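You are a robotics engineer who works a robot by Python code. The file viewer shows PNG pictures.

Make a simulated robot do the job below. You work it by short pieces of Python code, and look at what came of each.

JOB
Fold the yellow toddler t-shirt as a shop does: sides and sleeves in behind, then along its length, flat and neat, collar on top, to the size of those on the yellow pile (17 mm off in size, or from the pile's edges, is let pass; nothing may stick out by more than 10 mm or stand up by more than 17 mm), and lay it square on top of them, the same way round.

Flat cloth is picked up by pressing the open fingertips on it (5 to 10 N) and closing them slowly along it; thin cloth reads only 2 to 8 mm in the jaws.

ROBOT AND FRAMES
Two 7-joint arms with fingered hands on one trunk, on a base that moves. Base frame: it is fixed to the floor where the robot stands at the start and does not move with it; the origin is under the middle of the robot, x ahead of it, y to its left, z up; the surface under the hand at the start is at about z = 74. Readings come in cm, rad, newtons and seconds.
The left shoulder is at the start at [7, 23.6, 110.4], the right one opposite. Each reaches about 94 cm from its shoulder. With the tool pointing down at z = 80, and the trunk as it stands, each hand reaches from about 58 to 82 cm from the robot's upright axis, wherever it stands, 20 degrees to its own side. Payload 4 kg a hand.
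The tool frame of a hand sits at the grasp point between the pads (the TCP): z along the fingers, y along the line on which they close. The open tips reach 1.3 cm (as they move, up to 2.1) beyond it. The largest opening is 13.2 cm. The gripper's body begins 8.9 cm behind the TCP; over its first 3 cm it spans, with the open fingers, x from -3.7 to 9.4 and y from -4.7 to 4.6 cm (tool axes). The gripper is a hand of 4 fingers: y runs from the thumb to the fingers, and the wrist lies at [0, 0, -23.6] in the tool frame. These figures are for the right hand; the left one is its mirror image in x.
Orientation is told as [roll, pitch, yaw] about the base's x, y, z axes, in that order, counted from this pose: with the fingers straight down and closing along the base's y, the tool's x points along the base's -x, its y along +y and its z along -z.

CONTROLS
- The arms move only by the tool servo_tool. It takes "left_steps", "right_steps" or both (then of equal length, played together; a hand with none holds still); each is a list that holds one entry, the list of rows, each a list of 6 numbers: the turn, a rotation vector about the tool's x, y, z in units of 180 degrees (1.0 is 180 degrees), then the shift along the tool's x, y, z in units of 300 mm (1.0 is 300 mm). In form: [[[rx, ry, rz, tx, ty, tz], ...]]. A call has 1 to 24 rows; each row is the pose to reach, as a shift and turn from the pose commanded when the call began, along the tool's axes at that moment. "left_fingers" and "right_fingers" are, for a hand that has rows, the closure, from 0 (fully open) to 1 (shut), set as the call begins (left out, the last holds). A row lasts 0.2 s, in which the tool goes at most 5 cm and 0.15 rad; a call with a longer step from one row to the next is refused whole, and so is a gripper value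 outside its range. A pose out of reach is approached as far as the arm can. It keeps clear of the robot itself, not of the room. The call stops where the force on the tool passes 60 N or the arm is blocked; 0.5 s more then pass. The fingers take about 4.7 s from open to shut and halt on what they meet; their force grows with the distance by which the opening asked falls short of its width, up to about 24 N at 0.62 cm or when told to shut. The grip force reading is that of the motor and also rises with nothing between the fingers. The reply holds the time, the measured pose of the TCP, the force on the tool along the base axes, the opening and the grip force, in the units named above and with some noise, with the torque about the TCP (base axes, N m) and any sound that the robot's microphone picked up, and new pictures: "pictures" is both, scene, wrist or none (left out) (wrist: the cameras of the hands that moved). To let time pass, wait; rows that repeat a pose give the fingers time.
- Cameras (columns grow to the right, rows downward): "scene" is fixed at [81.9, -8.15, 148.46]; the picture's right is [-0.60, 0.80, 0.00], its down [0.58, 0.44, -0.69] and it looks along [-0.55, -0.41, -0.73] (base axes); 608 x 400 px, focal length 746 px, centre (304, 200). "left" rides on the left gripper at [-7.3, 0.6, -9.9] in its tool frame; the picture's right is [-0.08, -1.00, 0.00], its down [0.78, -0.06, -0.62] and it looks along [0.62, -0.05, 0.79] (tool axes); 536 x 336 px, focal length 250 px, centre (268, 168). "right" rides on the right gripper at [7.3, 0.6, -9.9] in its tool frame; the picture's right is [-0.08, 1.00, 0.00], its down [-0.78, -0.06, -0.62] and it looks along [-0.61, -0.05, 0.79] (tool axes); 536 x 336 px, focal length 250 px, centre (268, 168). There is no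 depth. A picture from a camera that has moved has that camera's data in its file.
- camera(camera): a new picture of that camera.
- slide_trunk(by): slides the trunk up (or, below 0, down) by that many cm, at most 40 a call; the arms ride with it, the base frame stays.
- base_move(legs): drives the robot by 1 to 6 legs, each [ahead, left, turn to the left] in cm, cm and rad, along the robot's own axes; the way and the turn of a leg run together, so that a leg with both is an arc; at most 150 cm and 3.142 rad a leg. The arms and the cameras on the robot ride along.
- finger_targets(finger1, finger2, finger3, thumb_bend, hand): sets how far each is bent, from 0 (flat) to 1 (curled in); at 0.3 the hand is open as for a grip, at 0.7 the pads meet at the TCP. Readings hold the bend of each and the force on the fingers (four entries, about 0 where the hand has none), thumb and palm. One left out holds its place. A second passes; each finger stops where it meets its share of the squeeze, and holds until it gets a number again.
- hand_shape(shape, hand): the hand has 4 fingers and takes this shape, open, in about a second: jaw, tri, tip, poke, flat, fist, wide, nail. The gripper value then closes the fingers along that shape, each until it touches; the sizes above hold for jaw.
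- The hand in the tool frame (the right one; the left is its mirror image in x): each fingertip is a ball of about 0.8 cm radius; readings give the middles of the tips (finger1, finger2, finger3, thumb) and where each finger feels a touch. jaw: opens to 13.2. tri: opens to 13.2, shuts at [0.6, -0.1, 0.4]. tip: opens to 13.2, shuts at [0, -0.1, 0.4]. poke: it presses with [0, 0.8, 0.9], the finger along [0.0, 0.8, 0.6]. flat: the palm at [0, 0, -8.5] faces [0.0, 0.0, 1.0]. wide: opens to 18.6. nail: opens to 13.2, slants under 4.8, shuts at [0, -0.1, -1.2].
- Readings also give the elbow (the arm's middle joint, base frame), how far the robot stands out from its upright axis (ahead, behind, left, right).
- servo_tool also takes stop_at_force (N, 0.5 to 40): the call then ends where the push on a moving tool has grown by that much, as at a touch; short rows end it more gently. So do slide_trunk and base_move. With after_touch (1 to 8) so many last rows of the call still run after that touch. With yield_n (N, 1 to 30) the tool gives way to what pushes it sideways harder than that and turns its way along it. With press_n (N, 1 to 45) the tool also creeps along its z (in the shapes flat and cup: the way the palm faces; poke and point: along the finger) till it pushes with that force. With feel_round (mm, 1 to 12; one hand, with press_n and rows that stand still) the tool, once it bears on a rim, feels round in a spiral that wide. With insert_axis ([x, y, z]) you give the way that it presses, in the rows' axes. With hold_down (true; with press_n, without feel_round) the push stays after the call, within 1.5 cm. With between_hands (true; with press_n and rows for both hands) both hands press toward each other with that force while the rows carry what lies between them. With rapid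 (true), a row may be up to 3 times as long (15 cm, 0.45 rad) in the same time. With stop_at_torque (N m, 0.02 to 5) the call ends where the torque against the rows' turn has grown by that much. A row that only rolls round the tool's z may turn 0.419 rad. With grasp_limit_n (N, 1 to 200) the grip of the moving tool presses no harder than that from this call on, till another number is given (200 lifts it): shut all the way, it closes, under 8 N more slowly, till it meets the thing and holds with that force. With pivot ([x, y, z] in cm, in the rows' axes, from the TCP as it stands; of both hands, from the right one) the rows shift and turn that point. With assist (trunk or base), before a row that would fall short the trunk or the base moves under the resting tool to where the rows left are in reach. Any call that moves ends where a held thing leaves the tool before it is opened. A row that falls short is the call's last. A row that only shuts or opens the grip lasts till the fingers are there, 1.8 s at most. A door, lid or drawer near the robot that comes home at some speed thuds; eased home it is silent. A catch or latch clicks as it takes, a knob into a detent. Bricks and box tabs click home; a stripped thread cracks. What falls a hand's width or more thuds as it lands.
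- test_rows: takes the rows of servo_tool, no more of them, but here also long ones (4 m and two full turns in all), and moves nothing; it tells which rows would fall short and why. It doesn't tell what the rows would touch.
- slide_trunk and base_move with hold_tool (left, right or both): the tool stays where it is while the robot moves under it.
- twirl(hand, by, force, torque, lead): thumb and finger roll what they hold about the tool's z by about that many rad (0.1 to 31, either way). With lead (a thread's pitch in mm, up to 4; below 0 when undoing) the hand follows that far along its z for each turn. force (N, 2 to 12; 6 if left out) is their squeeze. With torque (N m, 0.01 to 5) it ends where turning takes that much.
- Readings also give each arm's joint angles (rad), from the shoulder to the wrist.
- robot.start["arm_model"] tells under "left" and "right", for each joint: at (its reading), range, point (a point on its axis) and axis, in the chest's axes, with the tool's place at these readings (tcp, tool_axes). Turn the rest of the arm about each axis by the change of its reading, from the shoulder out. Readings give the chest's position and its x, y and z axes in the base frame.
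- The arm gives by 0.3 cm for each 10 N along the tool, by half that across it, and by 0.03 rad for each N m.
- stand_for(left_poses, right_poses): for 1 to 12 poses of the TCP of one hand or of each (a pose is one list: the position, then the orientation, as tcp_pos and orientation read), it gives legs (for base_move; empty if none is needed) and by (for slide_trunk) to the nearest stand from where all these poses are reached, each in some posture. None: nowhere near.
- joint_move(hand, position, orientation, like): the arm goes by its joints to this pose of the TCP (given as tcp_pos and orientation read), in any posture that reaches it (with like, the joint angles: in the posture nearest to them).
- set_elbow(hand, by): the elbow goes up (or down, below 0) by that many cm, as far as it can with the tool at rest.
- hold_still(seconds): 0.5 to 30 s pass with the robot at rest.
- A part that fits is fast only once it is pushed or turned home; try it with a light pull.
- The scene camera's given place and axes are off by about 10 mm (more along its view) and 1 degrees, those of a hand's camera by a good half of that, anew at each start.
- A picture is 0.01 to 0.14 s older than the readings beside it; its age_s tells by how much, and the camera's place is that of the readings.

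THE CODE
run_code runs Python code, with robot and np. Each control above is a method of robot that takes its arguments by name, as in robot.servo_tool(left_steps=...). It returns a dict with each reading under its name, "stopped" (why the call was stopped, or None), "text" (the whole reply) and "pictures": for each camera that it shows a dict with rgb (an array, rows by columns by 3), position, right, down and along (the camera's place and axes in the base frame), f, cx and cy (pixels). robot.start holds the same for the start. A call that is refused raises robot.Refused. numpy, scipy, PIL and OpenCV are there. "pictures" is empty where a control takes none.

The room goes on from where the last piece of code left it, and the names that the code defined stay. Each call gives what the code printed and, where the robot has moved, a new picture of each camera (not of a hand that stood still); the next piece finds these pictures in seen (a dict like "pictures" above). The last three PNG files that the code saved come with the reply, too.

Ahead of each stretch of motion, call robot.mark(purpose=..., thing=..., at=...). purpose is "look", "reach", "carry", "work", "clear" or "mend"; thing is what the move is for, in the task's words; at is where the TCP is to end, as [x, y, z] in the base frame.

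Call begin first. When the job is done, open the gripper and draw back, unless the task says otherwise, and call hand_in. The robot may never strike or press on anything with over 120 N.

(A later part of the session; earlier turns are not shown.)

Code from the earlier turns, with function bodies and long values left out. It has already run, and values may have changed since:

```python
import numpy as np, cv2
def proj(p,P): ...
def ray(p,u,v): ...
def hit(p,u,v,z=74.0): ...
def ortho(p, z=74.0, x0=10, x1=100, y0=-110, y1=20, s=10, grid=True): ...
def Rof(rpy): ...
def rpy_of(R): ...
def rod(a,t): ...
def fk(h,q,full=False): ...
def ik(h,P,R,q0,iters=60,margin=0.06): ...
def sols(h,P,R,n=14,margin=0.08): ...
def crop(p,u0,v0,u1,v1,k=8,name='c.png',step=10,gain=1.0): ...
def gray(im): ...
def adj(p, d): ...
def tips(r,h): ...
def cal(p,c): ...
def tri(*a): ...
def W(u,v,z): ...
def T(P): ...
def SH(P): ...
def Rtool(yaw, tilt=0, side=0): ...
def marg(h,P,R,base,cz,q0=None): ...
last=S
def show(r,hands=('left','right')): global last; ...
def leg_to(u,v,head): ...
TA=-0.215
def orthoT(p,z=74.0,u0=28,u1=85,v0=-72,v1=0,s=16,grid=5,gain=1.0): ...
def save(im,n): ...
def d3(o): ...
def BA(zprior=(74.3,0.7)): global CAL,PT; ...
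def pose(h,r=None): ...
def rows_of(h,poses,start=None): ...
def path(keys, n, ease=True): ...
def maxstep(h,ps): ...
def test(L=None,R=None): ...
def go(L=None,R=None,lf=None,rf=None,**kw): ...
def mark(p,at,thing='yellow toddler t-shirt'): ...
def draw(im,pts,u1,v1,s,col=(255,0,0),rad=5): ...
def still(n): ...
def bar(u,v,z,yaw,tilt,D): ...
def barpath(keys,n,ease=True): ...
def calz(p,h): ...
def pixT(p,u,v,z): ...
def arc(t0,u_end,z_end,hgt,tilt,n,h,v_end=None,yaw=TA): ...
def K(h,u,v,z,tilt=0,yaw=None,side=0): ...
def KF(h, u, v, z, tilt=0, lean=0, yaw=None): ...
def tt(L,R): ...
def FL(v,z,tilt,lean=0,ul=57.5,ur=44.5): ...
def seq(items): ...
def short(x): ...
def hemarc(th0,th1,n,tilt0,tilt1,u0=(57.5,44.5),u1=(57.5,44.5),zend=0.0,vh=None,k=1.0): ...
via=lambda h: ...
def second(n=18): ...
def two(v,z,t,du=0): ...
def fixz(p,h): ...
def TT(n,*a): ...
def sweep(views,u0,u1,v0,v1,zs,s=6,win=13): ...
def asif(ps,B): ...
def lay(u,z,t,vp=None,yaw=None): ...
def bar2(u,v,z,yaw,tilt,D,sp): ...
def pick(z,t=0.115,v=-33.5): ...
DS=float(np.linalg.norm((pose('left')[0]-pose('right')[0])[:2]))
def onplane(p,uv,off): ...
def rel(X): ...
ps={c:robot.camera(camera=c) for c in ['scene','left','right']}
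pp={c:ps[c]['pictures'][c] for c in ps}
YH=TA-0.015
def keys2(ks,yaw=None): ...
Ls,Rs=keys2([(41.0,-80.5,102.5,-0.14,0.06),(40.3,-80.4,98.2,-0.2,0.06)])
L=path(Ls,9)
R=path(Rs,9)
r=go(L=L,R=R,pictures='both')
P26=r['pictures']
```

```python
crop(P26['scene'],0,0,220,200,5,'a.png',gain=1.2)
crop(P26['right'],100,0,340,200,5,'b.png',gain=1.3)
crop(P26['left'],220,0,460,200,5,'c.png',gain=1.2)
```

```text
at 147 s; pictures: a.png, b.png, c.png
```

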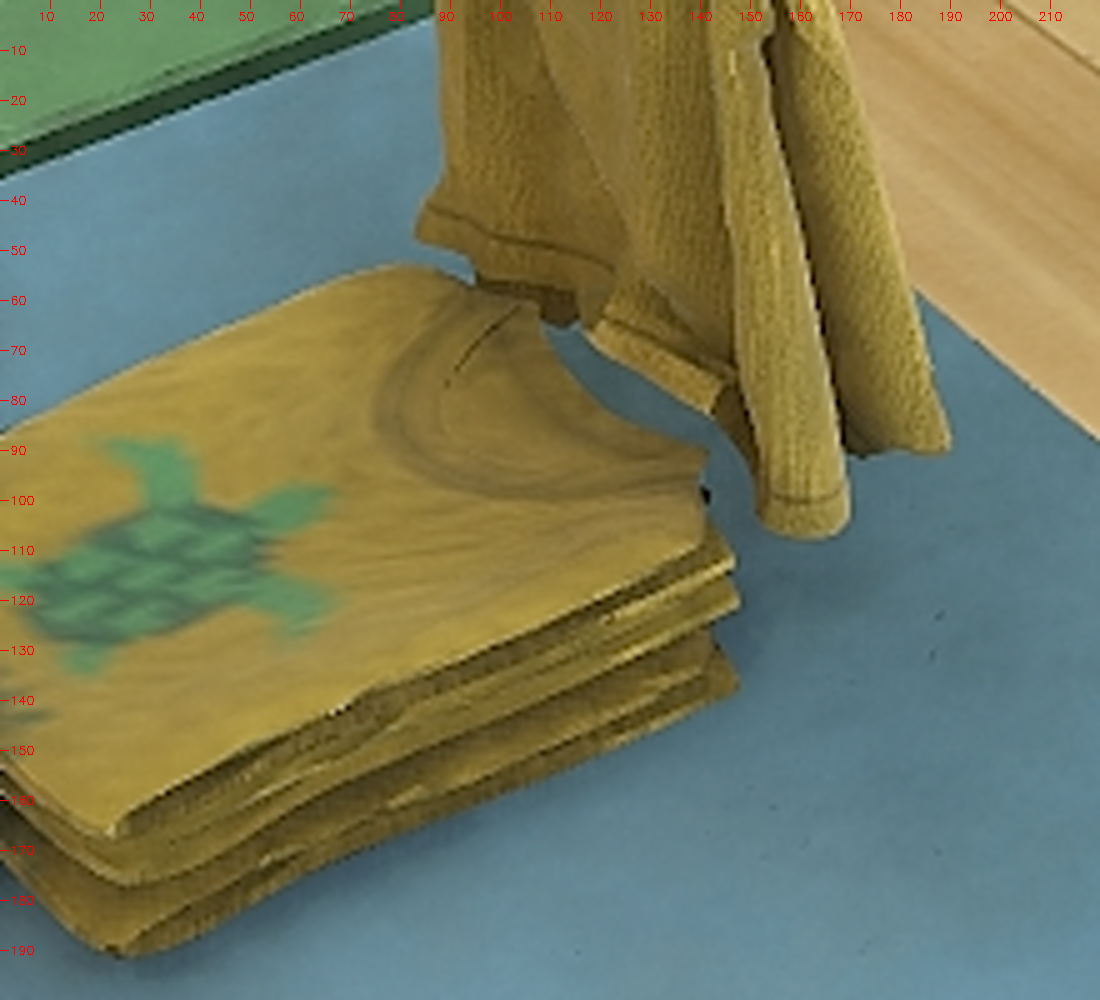

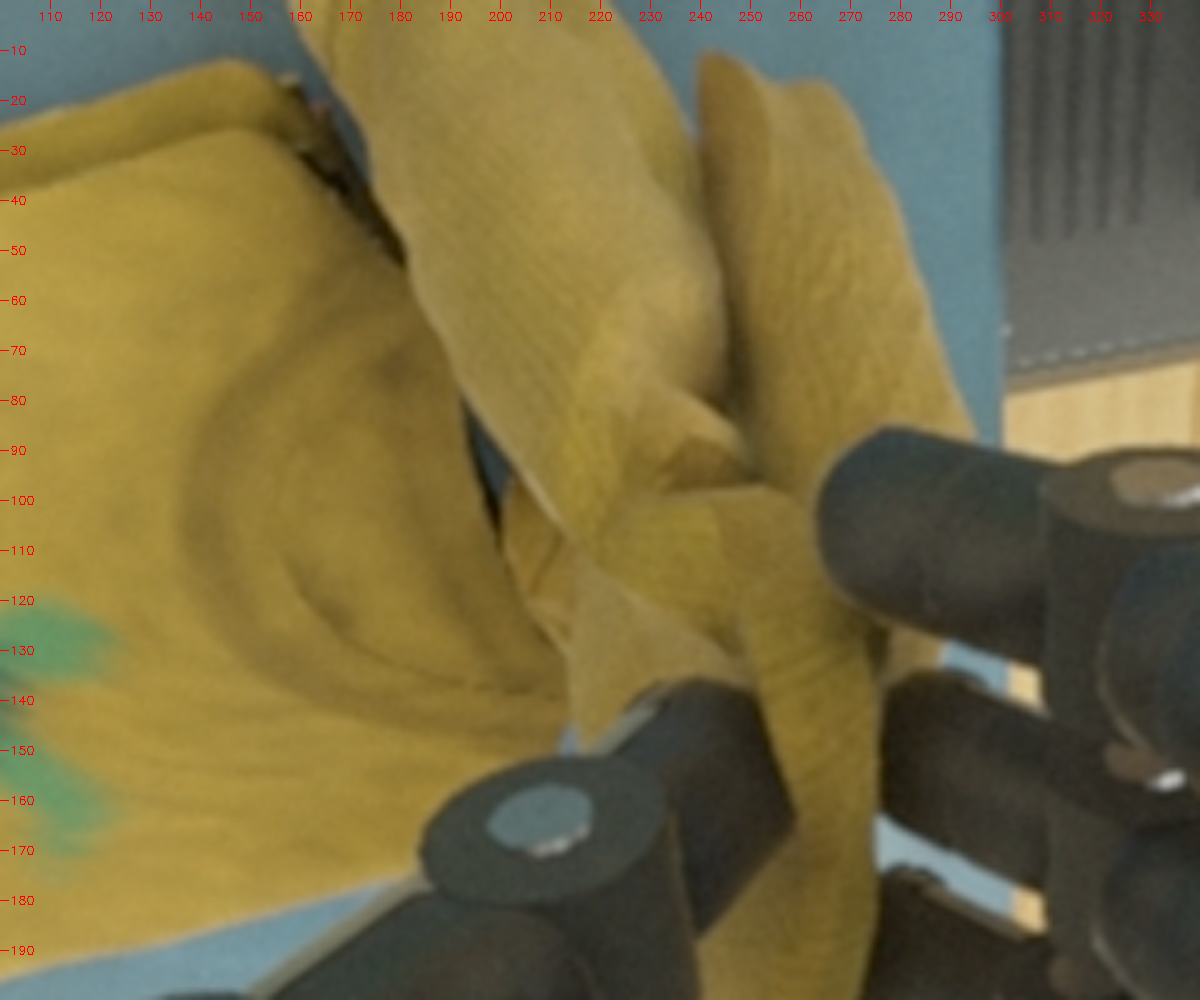

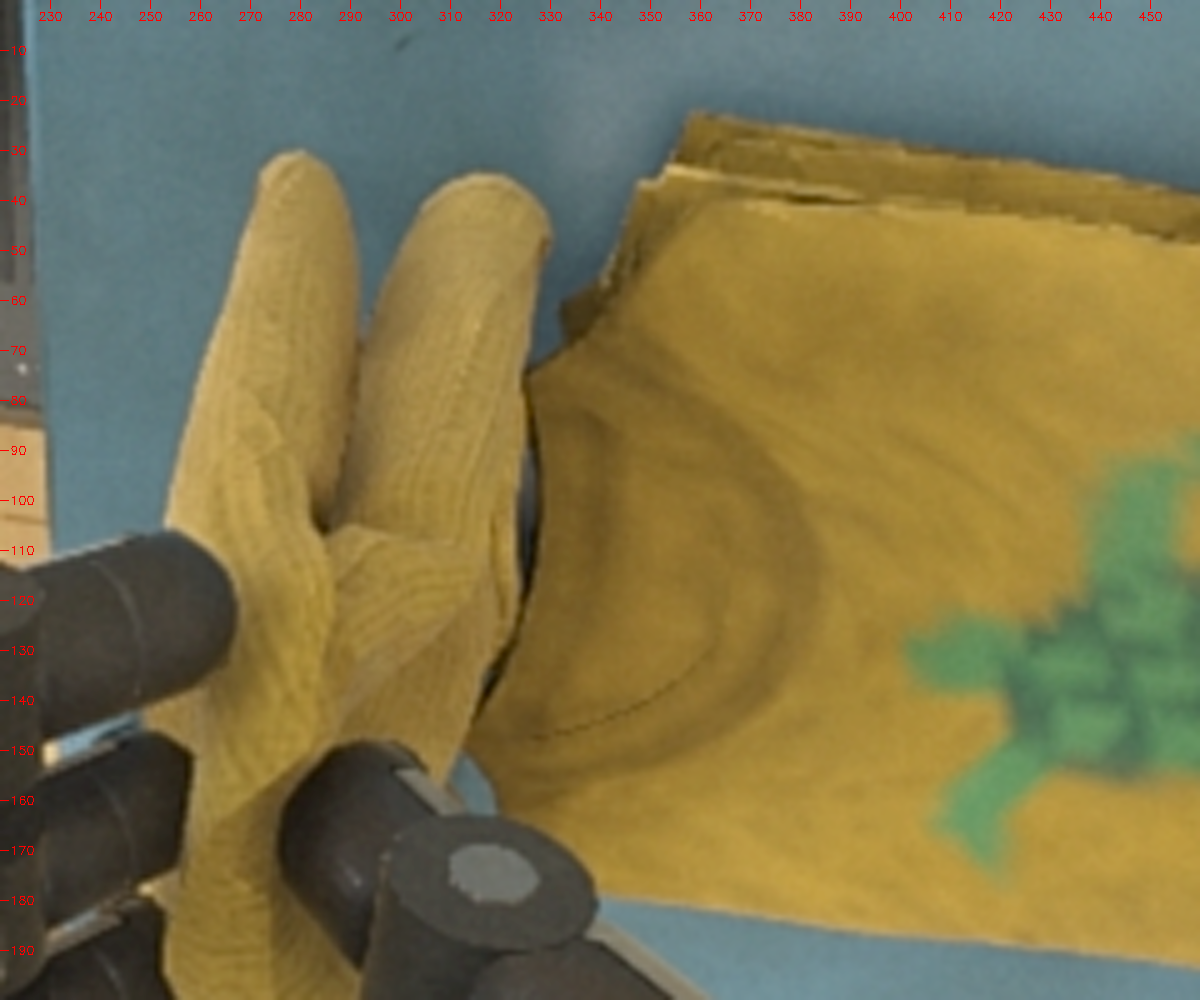

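```python
Ls,Rs=keys2([(42.2,-80.35,96.7,-0.22,0.065),(46,-80.25,95.8,-0.27,0.075),(52,-80.05,92.3,-0.35,0.09),(56.5,-79.9,88.3,-0.43,0.11),(58.5,-79.85,86.4,-0.45,0.115)])
L=path(Ls,20);R=path(Rs,20)
x=short(tt(L,R));print(x,maxstep('left',L),maxstep('right',R))
if x=='ok':
    r=go(L=L,R=R,pictures='both')
    P27=r['pictures']
```

```text
ok (np.float64(1.340798181609204), 0.01740733256868502) (np.float64(1.3480571834162558), 0.017502926138944684)
t 152.0 stopped None base [-11.21, -79.19, -0.23] chest z 118.26
  left T [ 58.65 -73.47  86.06] rpy [0.454, 0.108, 1.384] F [0.3, 0.0, -0.3] w 0.35 gf 0.8 ff [0.1, 0.0, 0.1, 0.0, 0.0, 0.0]
     q [1.854, 0.124, -2.264, 1.239, -1.138, 0.922, -0.482] elbow [ 47. -55. 126.]
  right T [ 58.45 -86.37  86.62] rpy [0.45, -0.103, 1.29] F [0.3, 0.3, 0.5] w 0.0 gf 0.8 ff [0.0, 0.1, 0.1, 0.0, 0.1, 0.1]
     q [1.908, 0.089, -2.339, 1.278, -1.0, 0.974, -0.358] elbow [  46. -105.  128.]
at 152 s; pictures: scene, right, left
```

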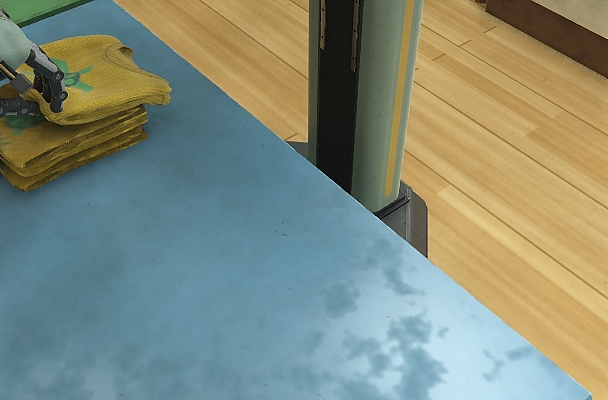

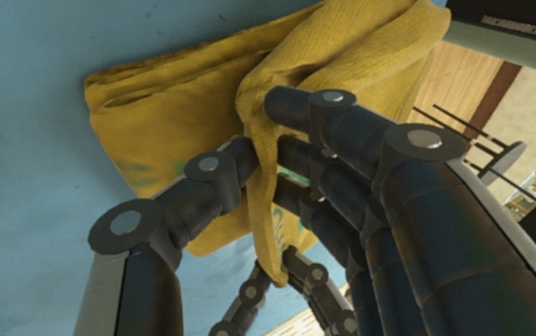

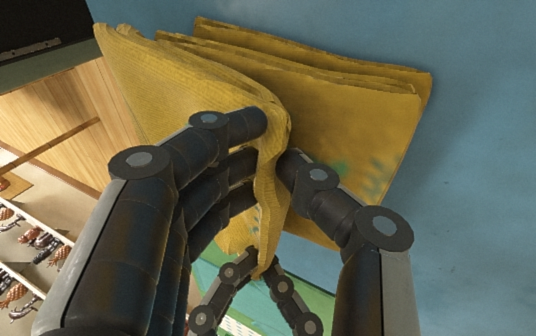

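```python
crop(P27['scene'],0,10,200,200,6,'a.png',gain=1.2)
crop(P27['right'],60,0,470,290,3,'b.png',gain=1.3)
crop(P27['left'],70,0,460,290,3,'c.png',gain=1.2)
```

```text
at 152 s; pictures: a.png, b.png, c.png
```

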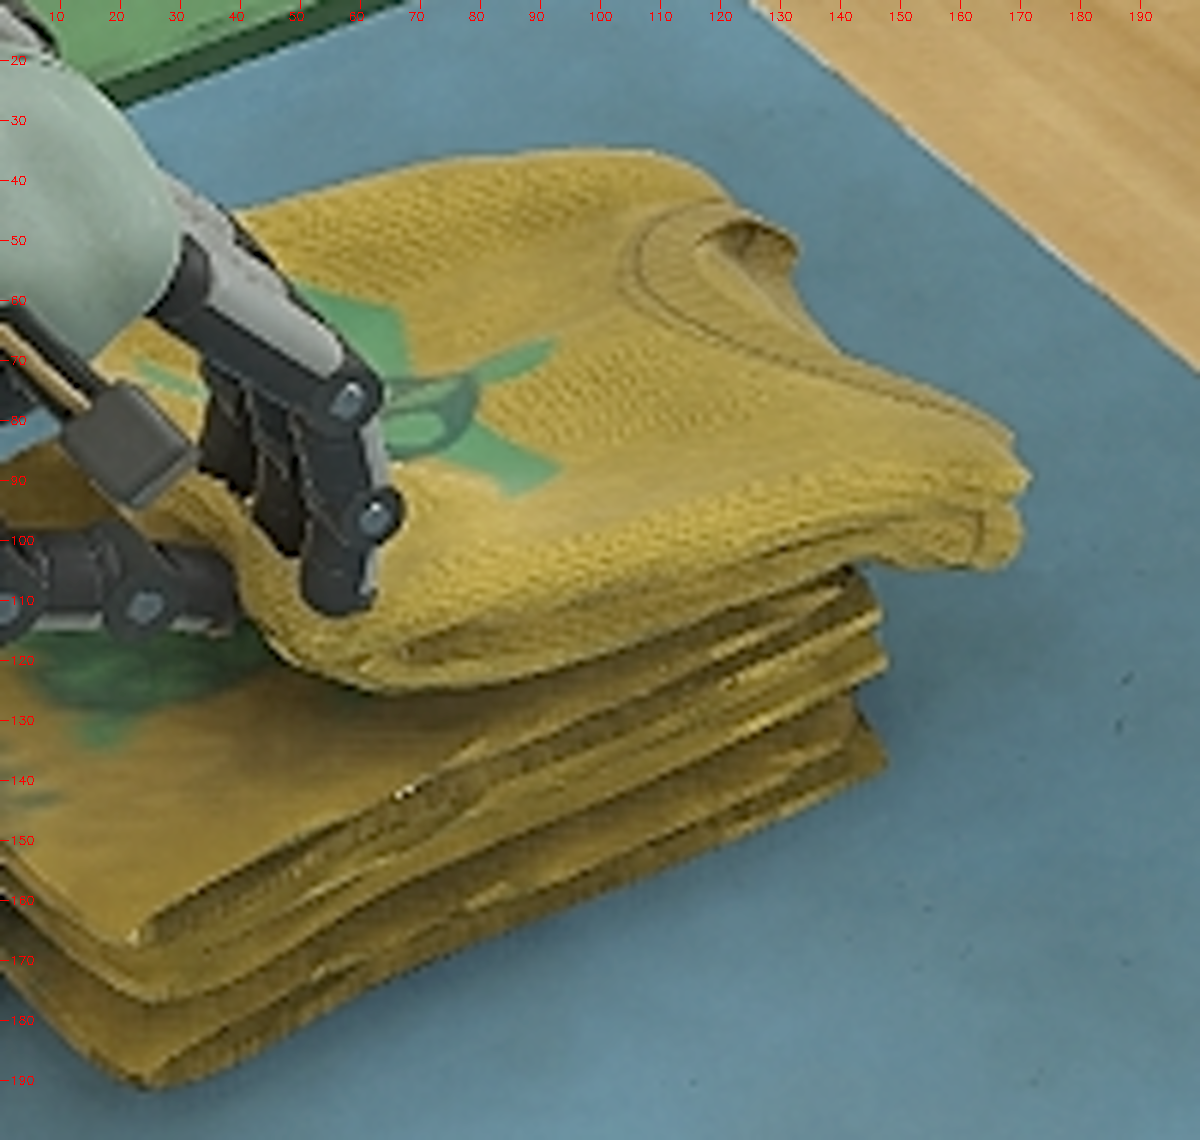

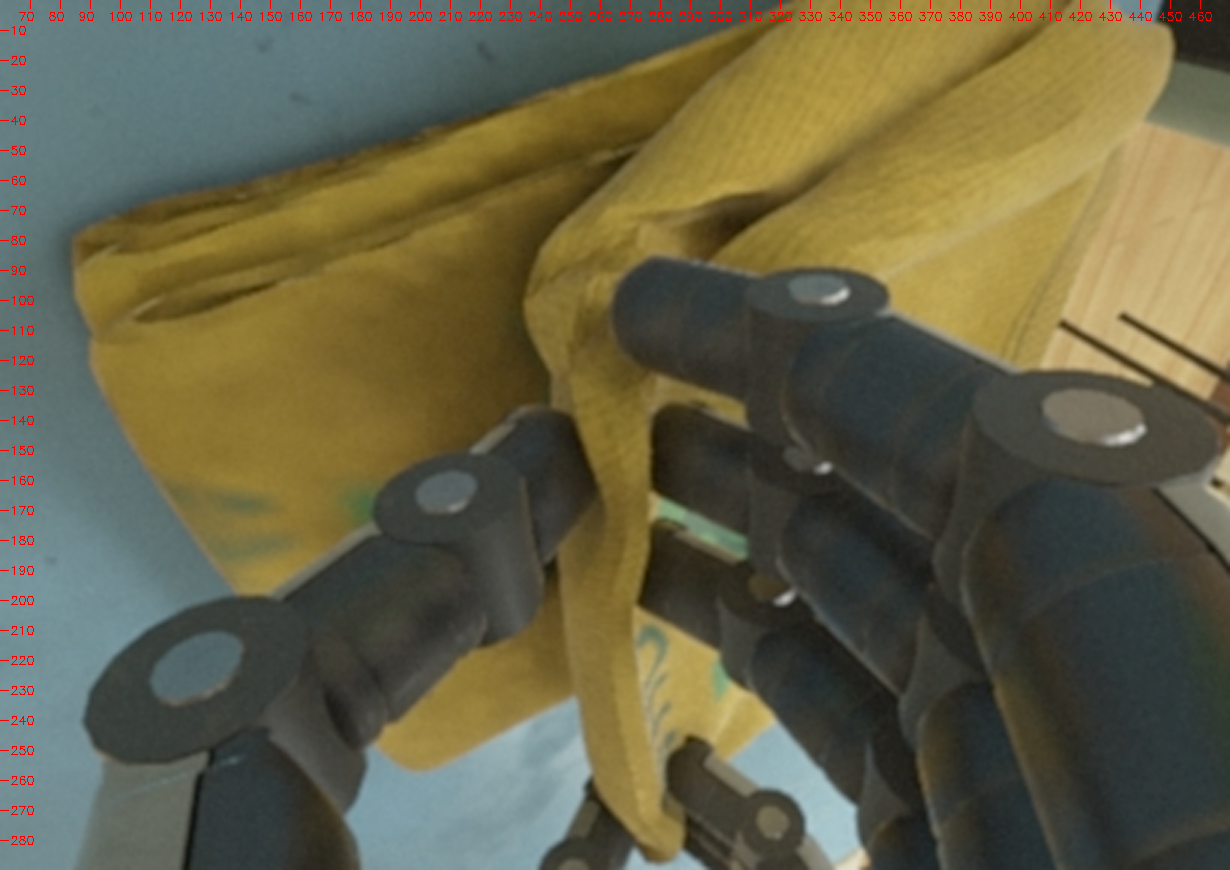

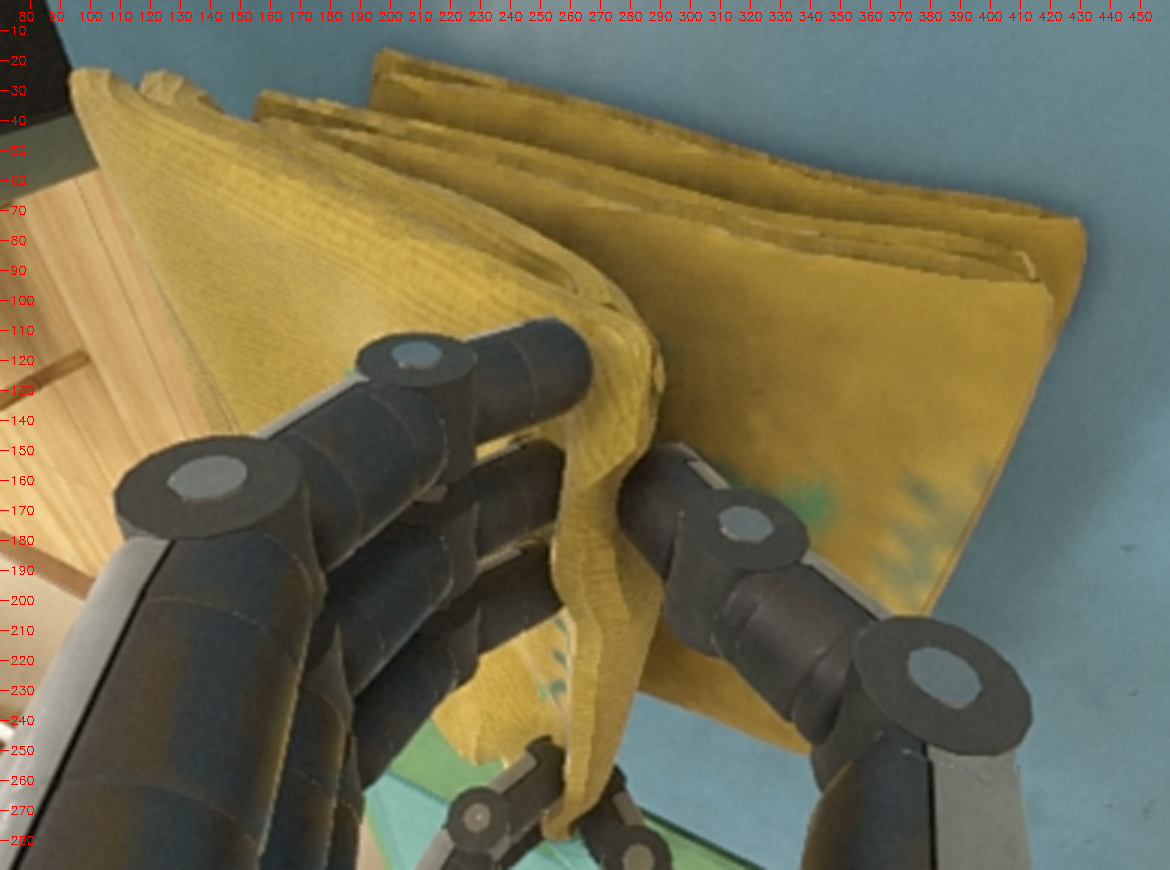

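```python
s27=cal(P27['scene'],'scene'); l27=fixz(cal(P27['left'],'left'),'left'); r27=fixz(cal(P27['right'],'right'),'right')
def tp(name,*a):
    X,e=tri(*a); print(name,T(X).round(2),[np.round(x,1) for x in e]); return X
tp('sh L',(s27,(171.3,89)),(l27,(95,23.5)))
tp('hem L',(s27,(169,101)),(l27,(123,24)))
tp('pile mid NL',(s27,(147,112)),(l27,(156,30.5)))
tp('pile bot NL',(s27,(147.5,137.5)),(l27,(198,16)))
tp('pile top FL',(s27,(22.5,167)),(l27,(418,95)))
tp('pile bot FL',(s27,(25,191)),(l27,(430,73)))
tp('pile top FL r',(s27,(22.5,167)),(r27,(198,256)))
tp('sh R',(s27,(112,36)),(r27,(449,12)))
im=np.hstack([orthoT(s27,z,36,70,-95,-65,18,gain=1.2) for z in (79.8,82.5)])
save(im,'a.png')
im=np.hstack([orthoT(l27,79.8,36,70,-95,-65,18,gain=1.2),orthoT(r27,79.8,36,70,-95,-65,18,gain=1.2)])
save(im,'b.png')
```

```text
sh L [ 41.01 -71.02  80.9 ] [array([-0., -0.]), array([ 0., -0.])]
hem L [ 41.48 -71.4   78.76] [array([ 0. , -0.3]), array([ 0.5, -0.4])]
pile mid NL [ 45.33 -71.21  78.85] [array([ 0.1, -0.7]), array([ 1.2, -0.7])]
pile bot NL [ 46.17 -70.89  74.55] [array([ 0.2, -0.4]), array([ 0.7, -0.3])]
pile top FL [ 64.71 -71.1   79.39] [array([-1.2, -0.1]), array([-1.8, -2. ])]
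pile bot FL [ 65.41 -71.28  75.14] [array([-0.7, -0. ]), array([-1. , -0.9])]
pile top FL r [ 64.79 -70.63  79.71] [array([-0.9,  0.3]), array([ 1.2, -0.4])]
sh R [ 41.17 -88.11  81.15] [array([-0.2,  0.7]), array([ 2. , -0.5])]
at 152 s; pictures: a.png, b.png
```

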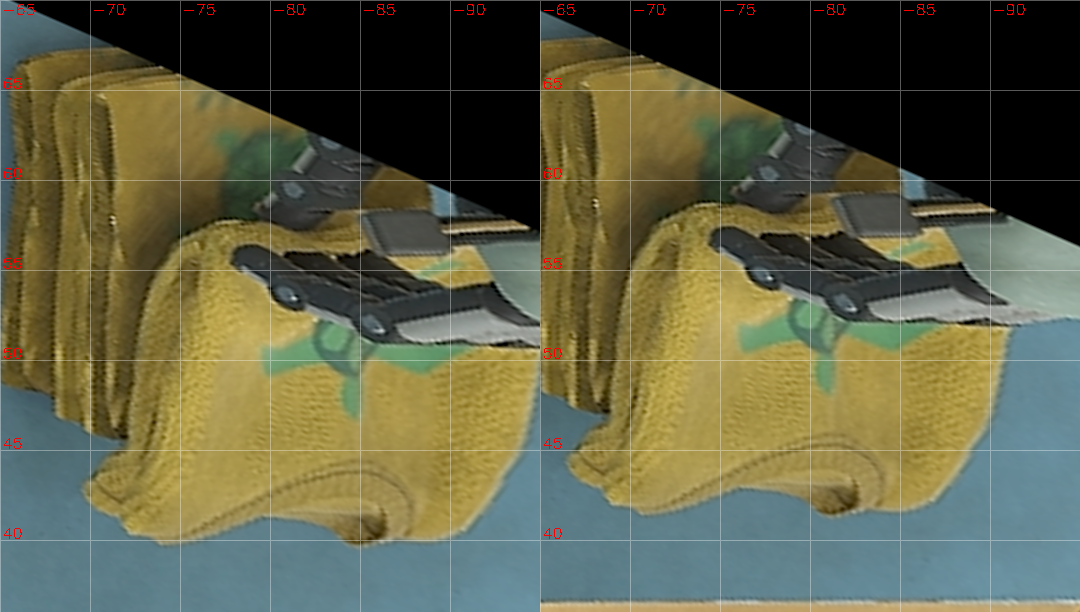

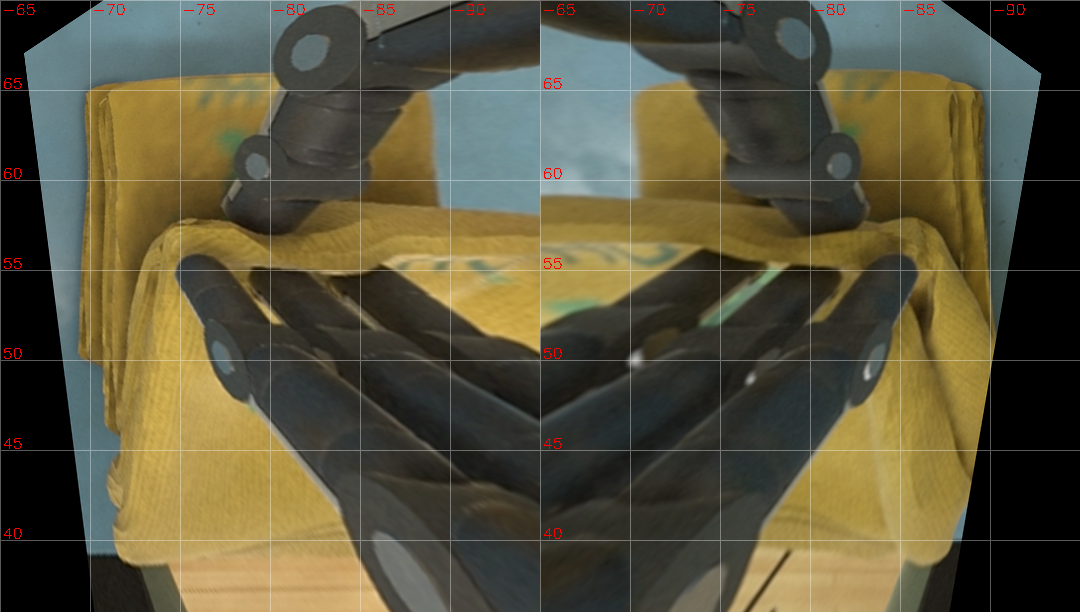

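```python
for tl in (-0.45,-0.42,-0.38,-0.34):
    Ls,Rs=keys2([(60.6,-79.8,85.8,(tl-0.45)/2,0.115),(62.3,-79.75,85.0,tl,0.115)])
    L=path(Ls,7);R=path(Rs,7)
    x=short(tt(L,R));print(tl,x,maxstep('left',L),maxstep('right',R))
    if x=='ok': break
if x=='ok':
    r=go(L=L,R=R,pictures='both')
    P28=r['pictures']
    crop(P28['scene'],0,10,200,200,6,'a.png',gain=1.2)
    crop(P28['right'],60,0,470,290,3,'b.png',gain=1.3)
    crop(P28['left'],70,0,460,290,3,'c.png',gain=1.2)
```

```text
-0.45 ok (np.float64(0.6807444603289304), 0.00262259307460053) (np.float64(0.675527123184163), 0.0008532871626365597)
t 156.8 stopped None base [-11.21, -79.19, -0.23] chest z 118.26
  left T [ 62.33 -73.32  84.69] rpy [0.449, 0.102, 1.391] F [0.1, 0.0, 0.2] w 0.35 gf 1.1 ff [0.1, 0.0, 0.1, 0.1, 0.1, 0.0]
     q [1.806, -0.003, -2.407, 1.0, -1.117, 1.066, -0.574] elbow [ 48. -59. 124.]
  right T [ 62.22 -86.13  85.33] rpy [0.452, -0.103, 1.288] F [0.4, 0.4, 0.2] w 0.0 gf 0.7 ff [0.1, 0.0, 0.1, 0.0, 0.0, 0.0]
     q [1.847, -0.035, -2.468, 1.037, -0.967, 1.122, -0.433] elbow [  47. -101.  125.]
at 157 s; pictures: scene, right, left, a.png, b.png, c.png
```

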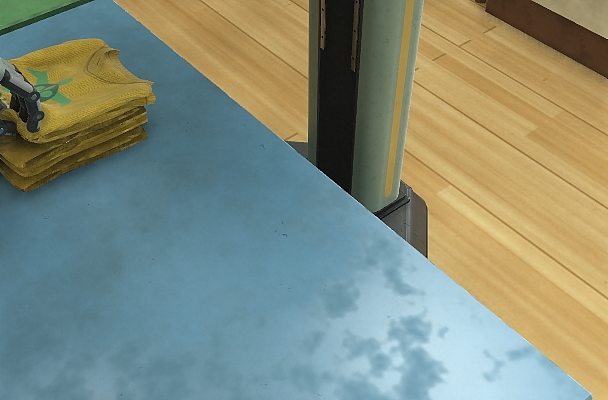

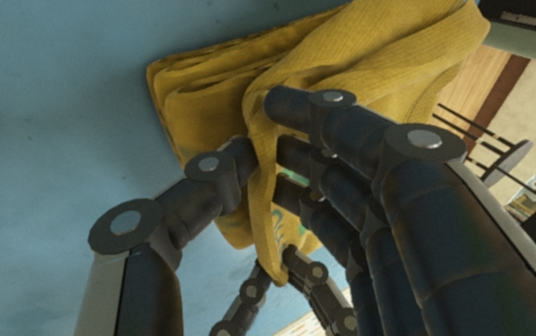

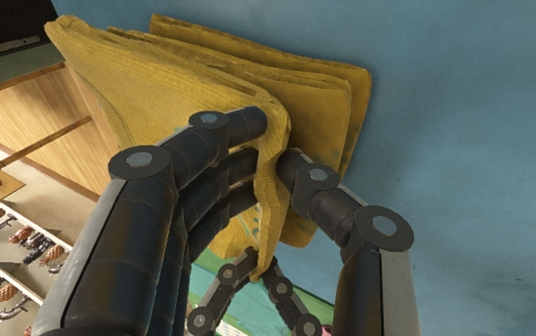

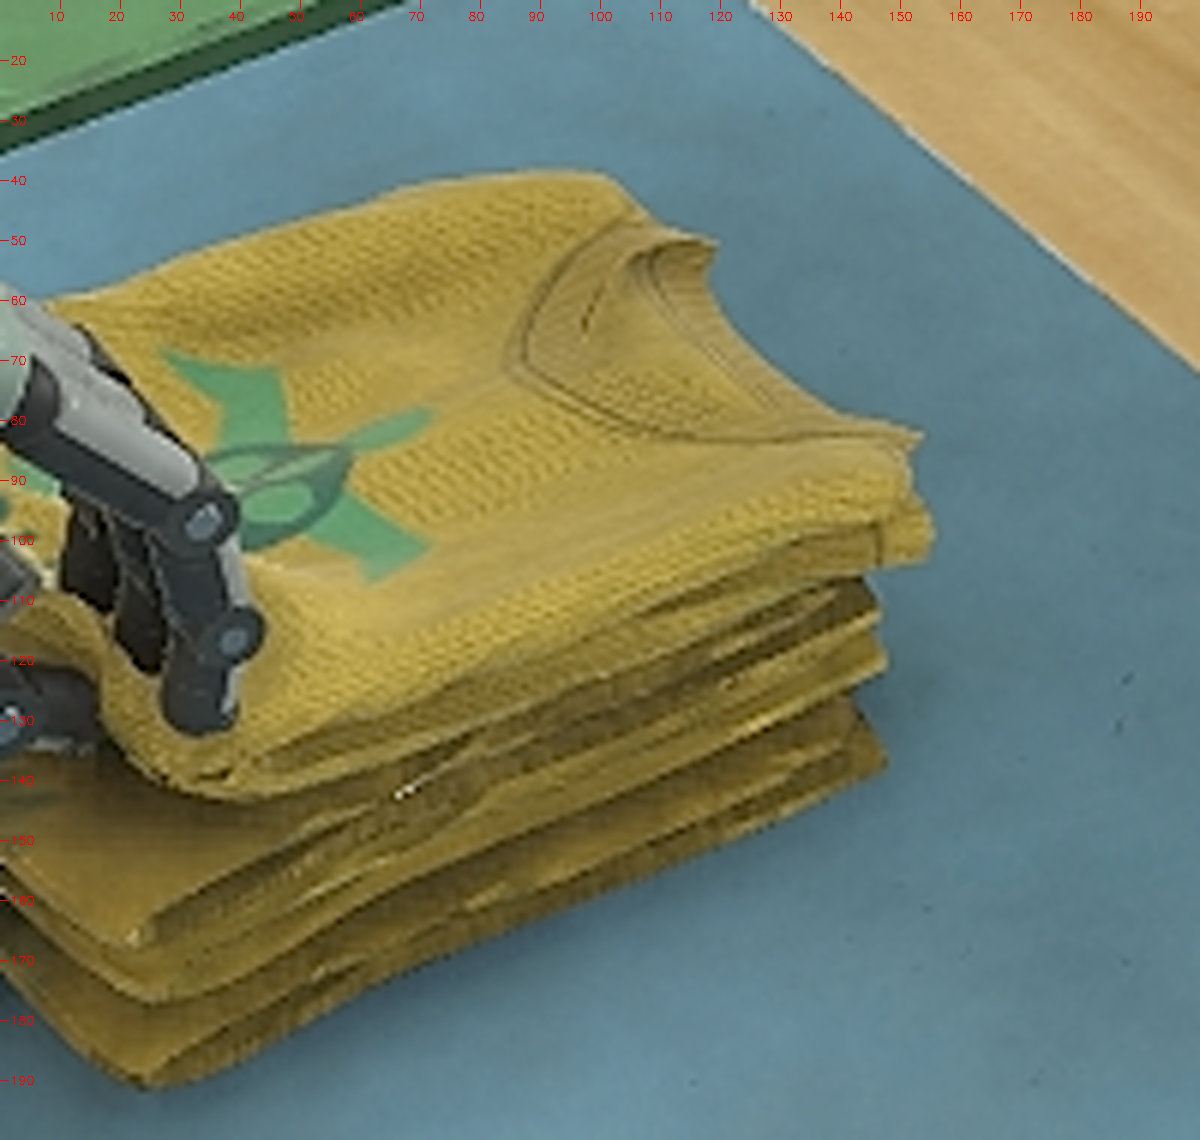

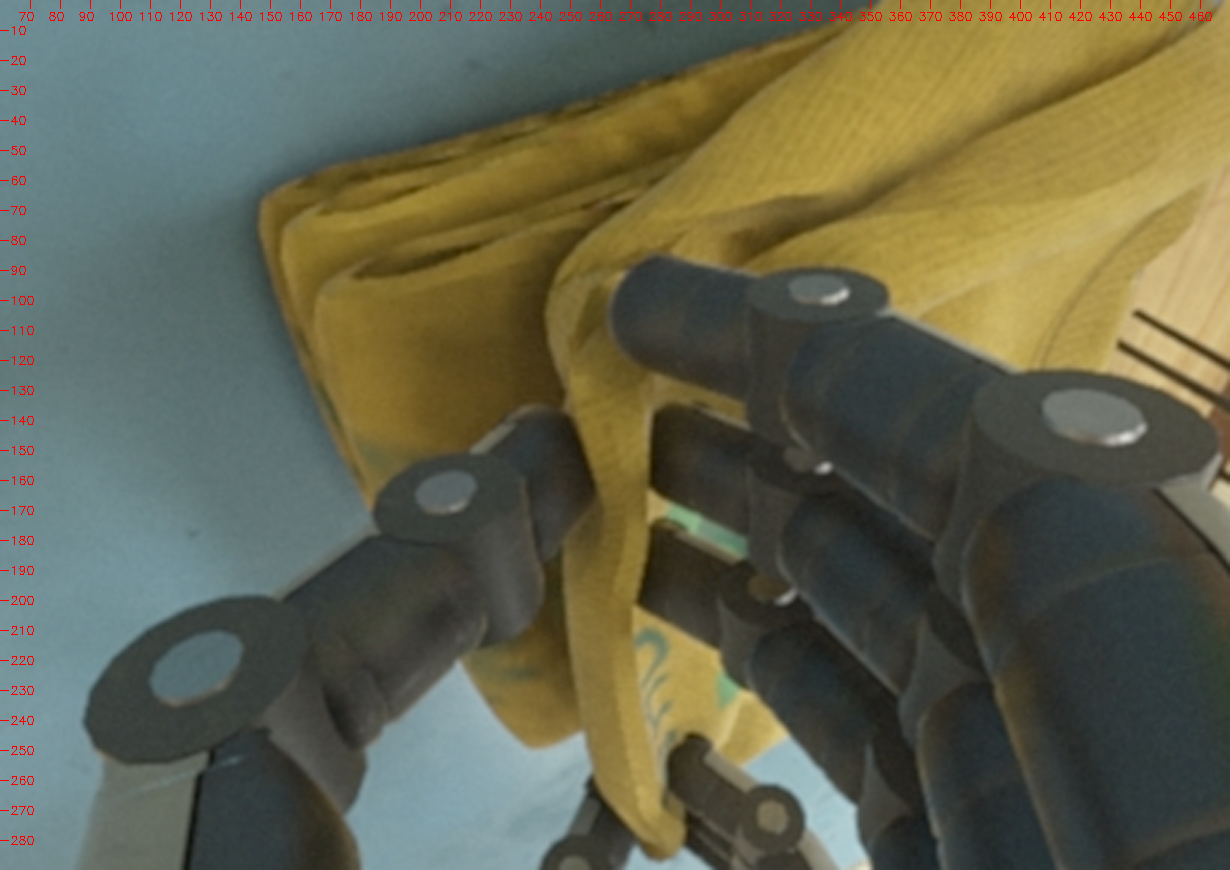

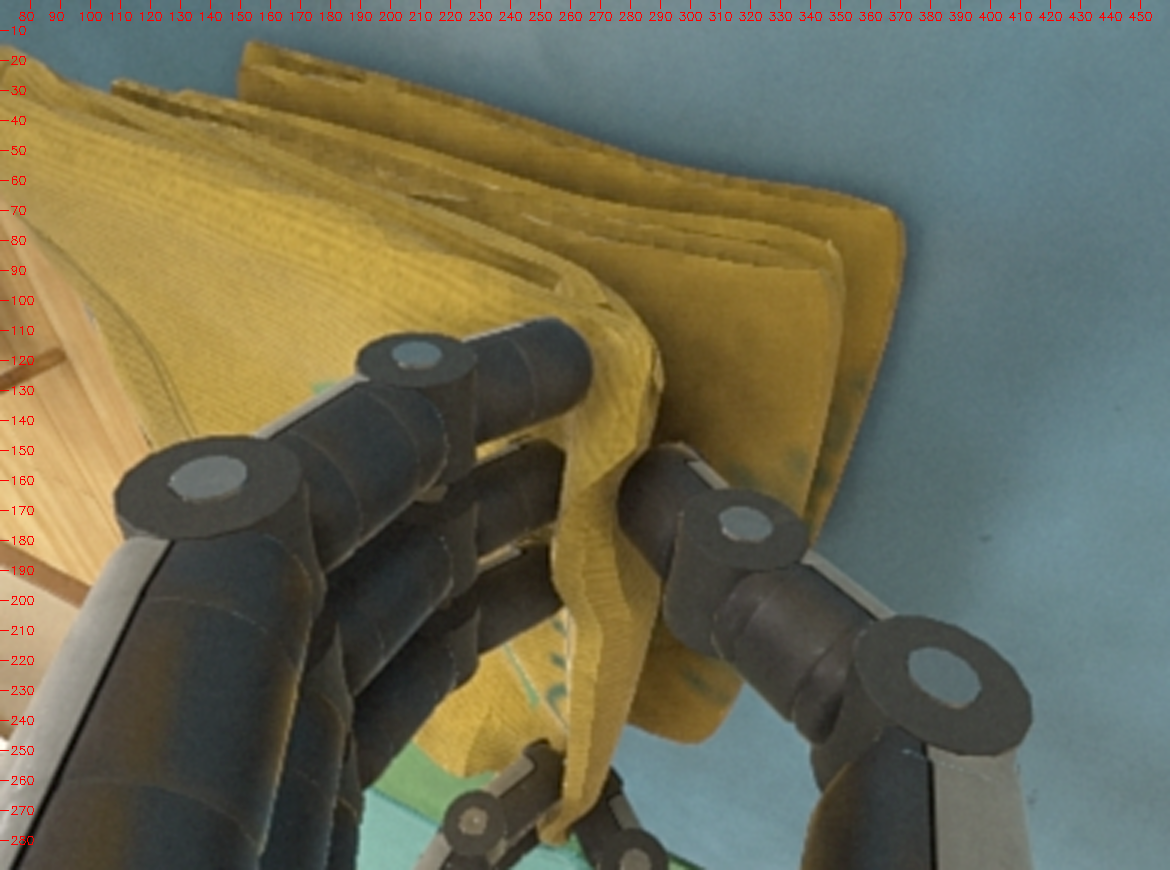

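```python
s28=cal(P28['scene'],'scene'); l28=fixz(cal(P28['left'],'left'),'left'); r28=fixz(cal(P28['right'],'right'),'right')
crop(P28['left'],30,0,190,110,7,'c.png',gain=1.2)
crop(P28['right'],370,0,530,110,7,'b.png',gain=1.2)
im=np.hstack([orthoT(s28,z,36,70,-95,-65,18,gain=1.2) for z in (79.8,82.5)])
save(im,'a.png')
```

```text
at 157 s; pictures: c.png, b.png, a.png
```

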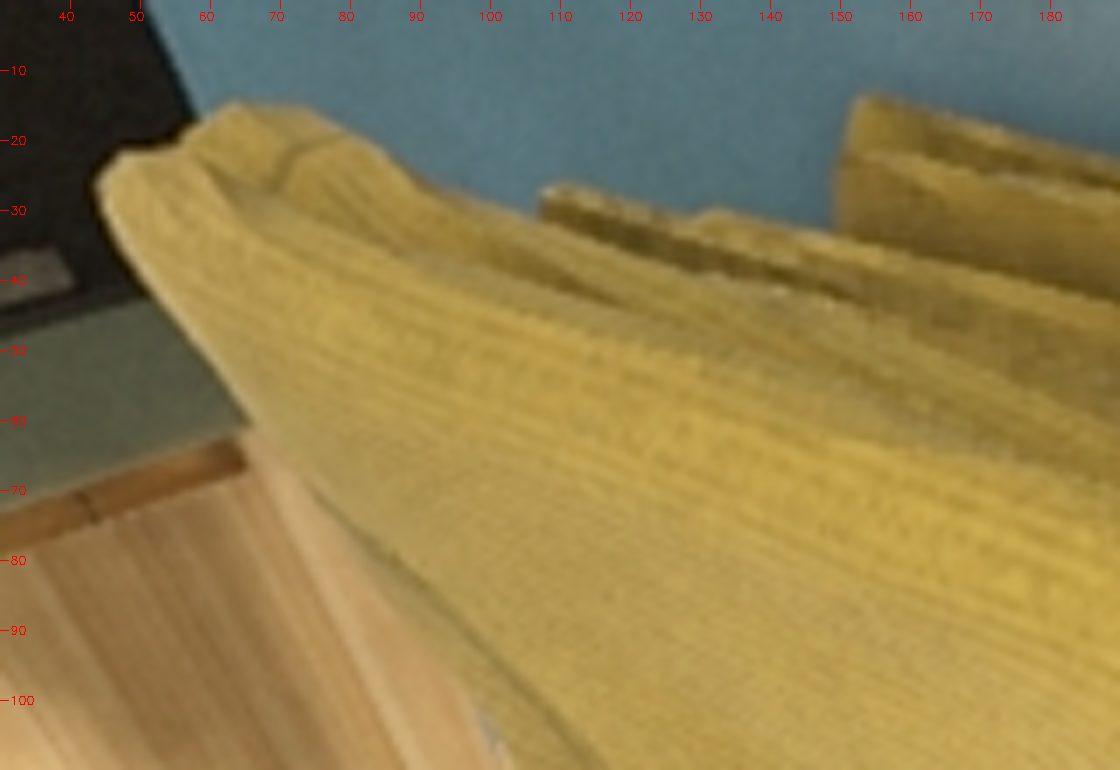

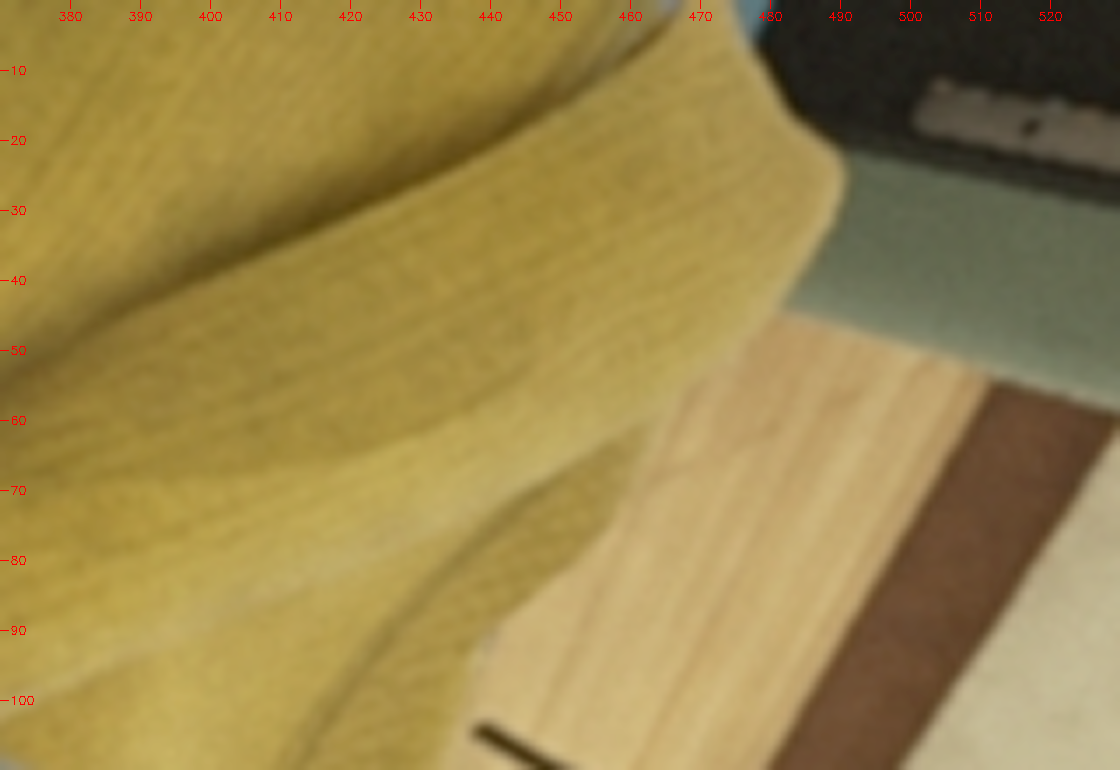

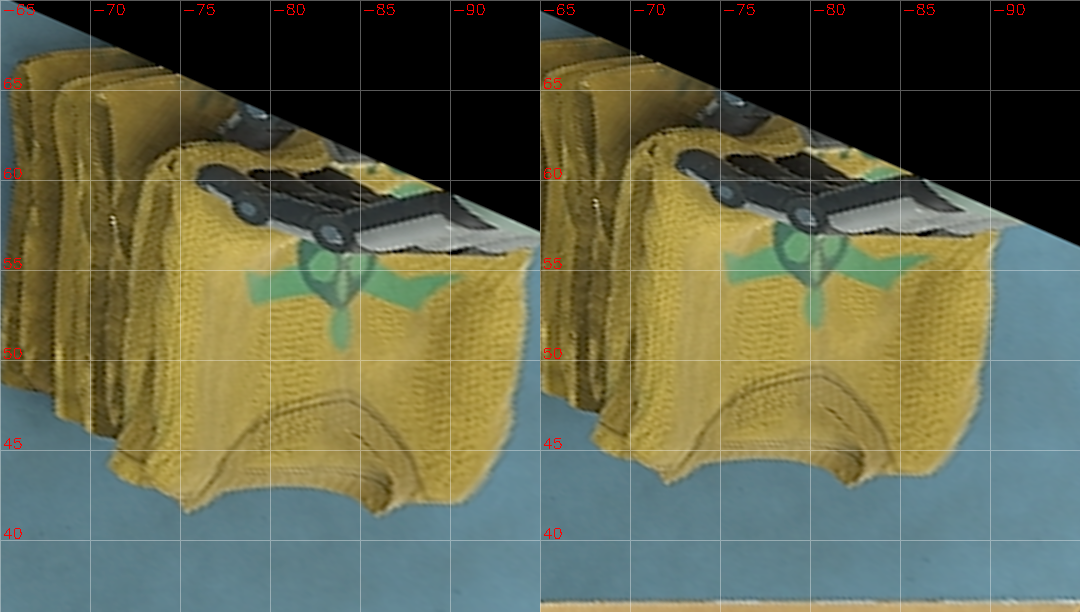

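```python
Ls,Rs=keys2([(63.0,-79.75,85.1,-0.41,0.11),(63.7,-79.75,85.4,-0.34,0.10)])
L=[pose('left')]*6+path(Ls,6);R=[pose('right')]*6+path(Rs,6)
x=short(tt(L,R));print(x,maxstep('left',L),maxstep('right',R))
if x=='ok':
    mark('clear',W(58,-79.8,99))
    r=go(L=L,R=R,lf=0.5,rf=0.5,pictures='both')
    P29=r['pictures']
    for h in ('left','right'): print(h,[T(t).round(1) for t in tips(r,h)])
```

```text
ok (np.float64(0.3697809923257621), 0.021033035631129474) (np.float64(0.3222351469564582), 0.021664121689632682)
t 160.4 stopped None base [-11.21, -79.19, -0.23] chest z 118.28
  left T [ 63.82 -73.3   85.12] rpy [0.342, 0.093, 1.379] F [0.4, 0.0, 0.1] w 6.55 gf 0.0 ff [0.0, 0.1, 0.0, 0.0, 0.1, 0.1]
     q [1.833, 0.049, -2.33, 1.079, -1.101, 0.909, -0.524] elbow [ 48. -57. 125.]
  right T [ 63.53 -86.24  85.72] rpy [0.347, -0.091, 1.309] F [0.1, 0.3, 0.2] w 6.55 gf 0.1 ff [0.1, 0.0, 0.0, 0.1, 0.0, 0.0]
     q [1.855, 0.007, -2.368, 1.075, -1.047, 0.958, -0.469] elbow [  47. -102.  126.]
left [array([ 59.7, -71. ,  85.9]), array([ 59.8, -73.3,  86. ]), array([ 59.9, -75.6,  86.2]), array([ 67.7, -73.4,  83.3])]
right [array([ 59.4, -88.4,  86.4]), array([ 59.5, -86.1,  86.5]), array([ 59.7, -83.8,  86.7]), array([ 67.5, -86.3,  84. ])]
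at 160 s; pictures: scene, right, left
```

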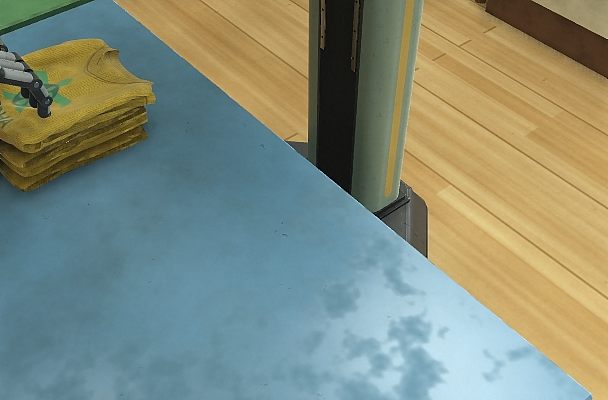

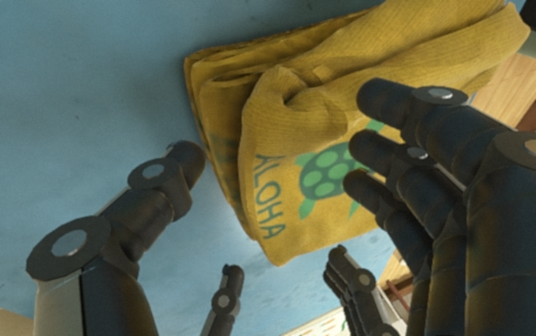

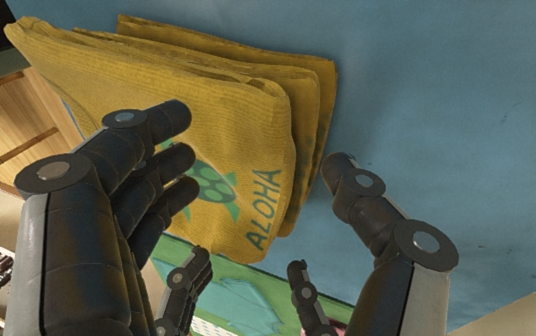

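```python
L=path([pose('left'),K('left',63.8,-73,88.5,-0.22,YH,-0.07),K('left',60,-71,93.5,-0.08,YH,-0.03),K('left',56,-69.5,95.5,0,YH,0)],11)
R=path([pose('right'),K('right',63.6,-86.6,88.5,-0.22,YH,0.07),K('right',60,-89,93.5,-0.08,YH,0.03),K('right',56,-90.8,95.5,0,YH,0)],11)
x=short(tt(L,R));print(x,maxstep('left',L),maxstep('right',R))
if x=='ok':
    r=go(L=L,R=R,lf=0.3,rf=0.3,pictures='both')
    P30=r['pictures']
    s30=cal(P30['scene'],'scene'); l30=fixz(cal(P30['left'],'left'),'left'); r30=fixz(cal(P30['right'],'right'),'right')
    crop(P30['scene'],0,10,200,200,6,'a.png',gain=1.2)
    crop(P30['right'],60,0,470,290,3,'b.png',gain=1.3)
    crop(P30['left'],70,0,460,290,3,'c.png',gain=1.2)
```

```text
ok (np.float64(1.835756219071347), 0.045964151399376506) (np.float64(1.8805571421446732), 0.046712812292693195)
t 163.1 stopped None base [-11.21, -79.19, -0.23] chest z 118.31
  left T [ 56.01 -69.47  95.11] rpy [0.003, 0.003, 1.337] F [0.3, 0.4, 0.1] w 9.01 gf 0.0 ff [0.0, 0.0, 0.0, 0.0, 0.0, 0.1]
     q [2.121, 0.429, -2.039, 1.894, -1.201, 0.401, -0.152] elbow [ 42. -45. 134.]
  right T [ 56.05 -90.8   95.73] rpy [0.0, -0.002, 1.337] F [0.4, 0.0, 0.1] w 9.01 gf 0.0 ff [0.1, 0.1, 0.0, 0.1, 0.0, 0.0]
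     q [2.183, 0.386, -2.108, 1.887, -1.124, 0.445, -0.115] elbow [  41. -114.  136.]
at 163 s; pictures: scene, right, left, a.png, b.png, c.png
```

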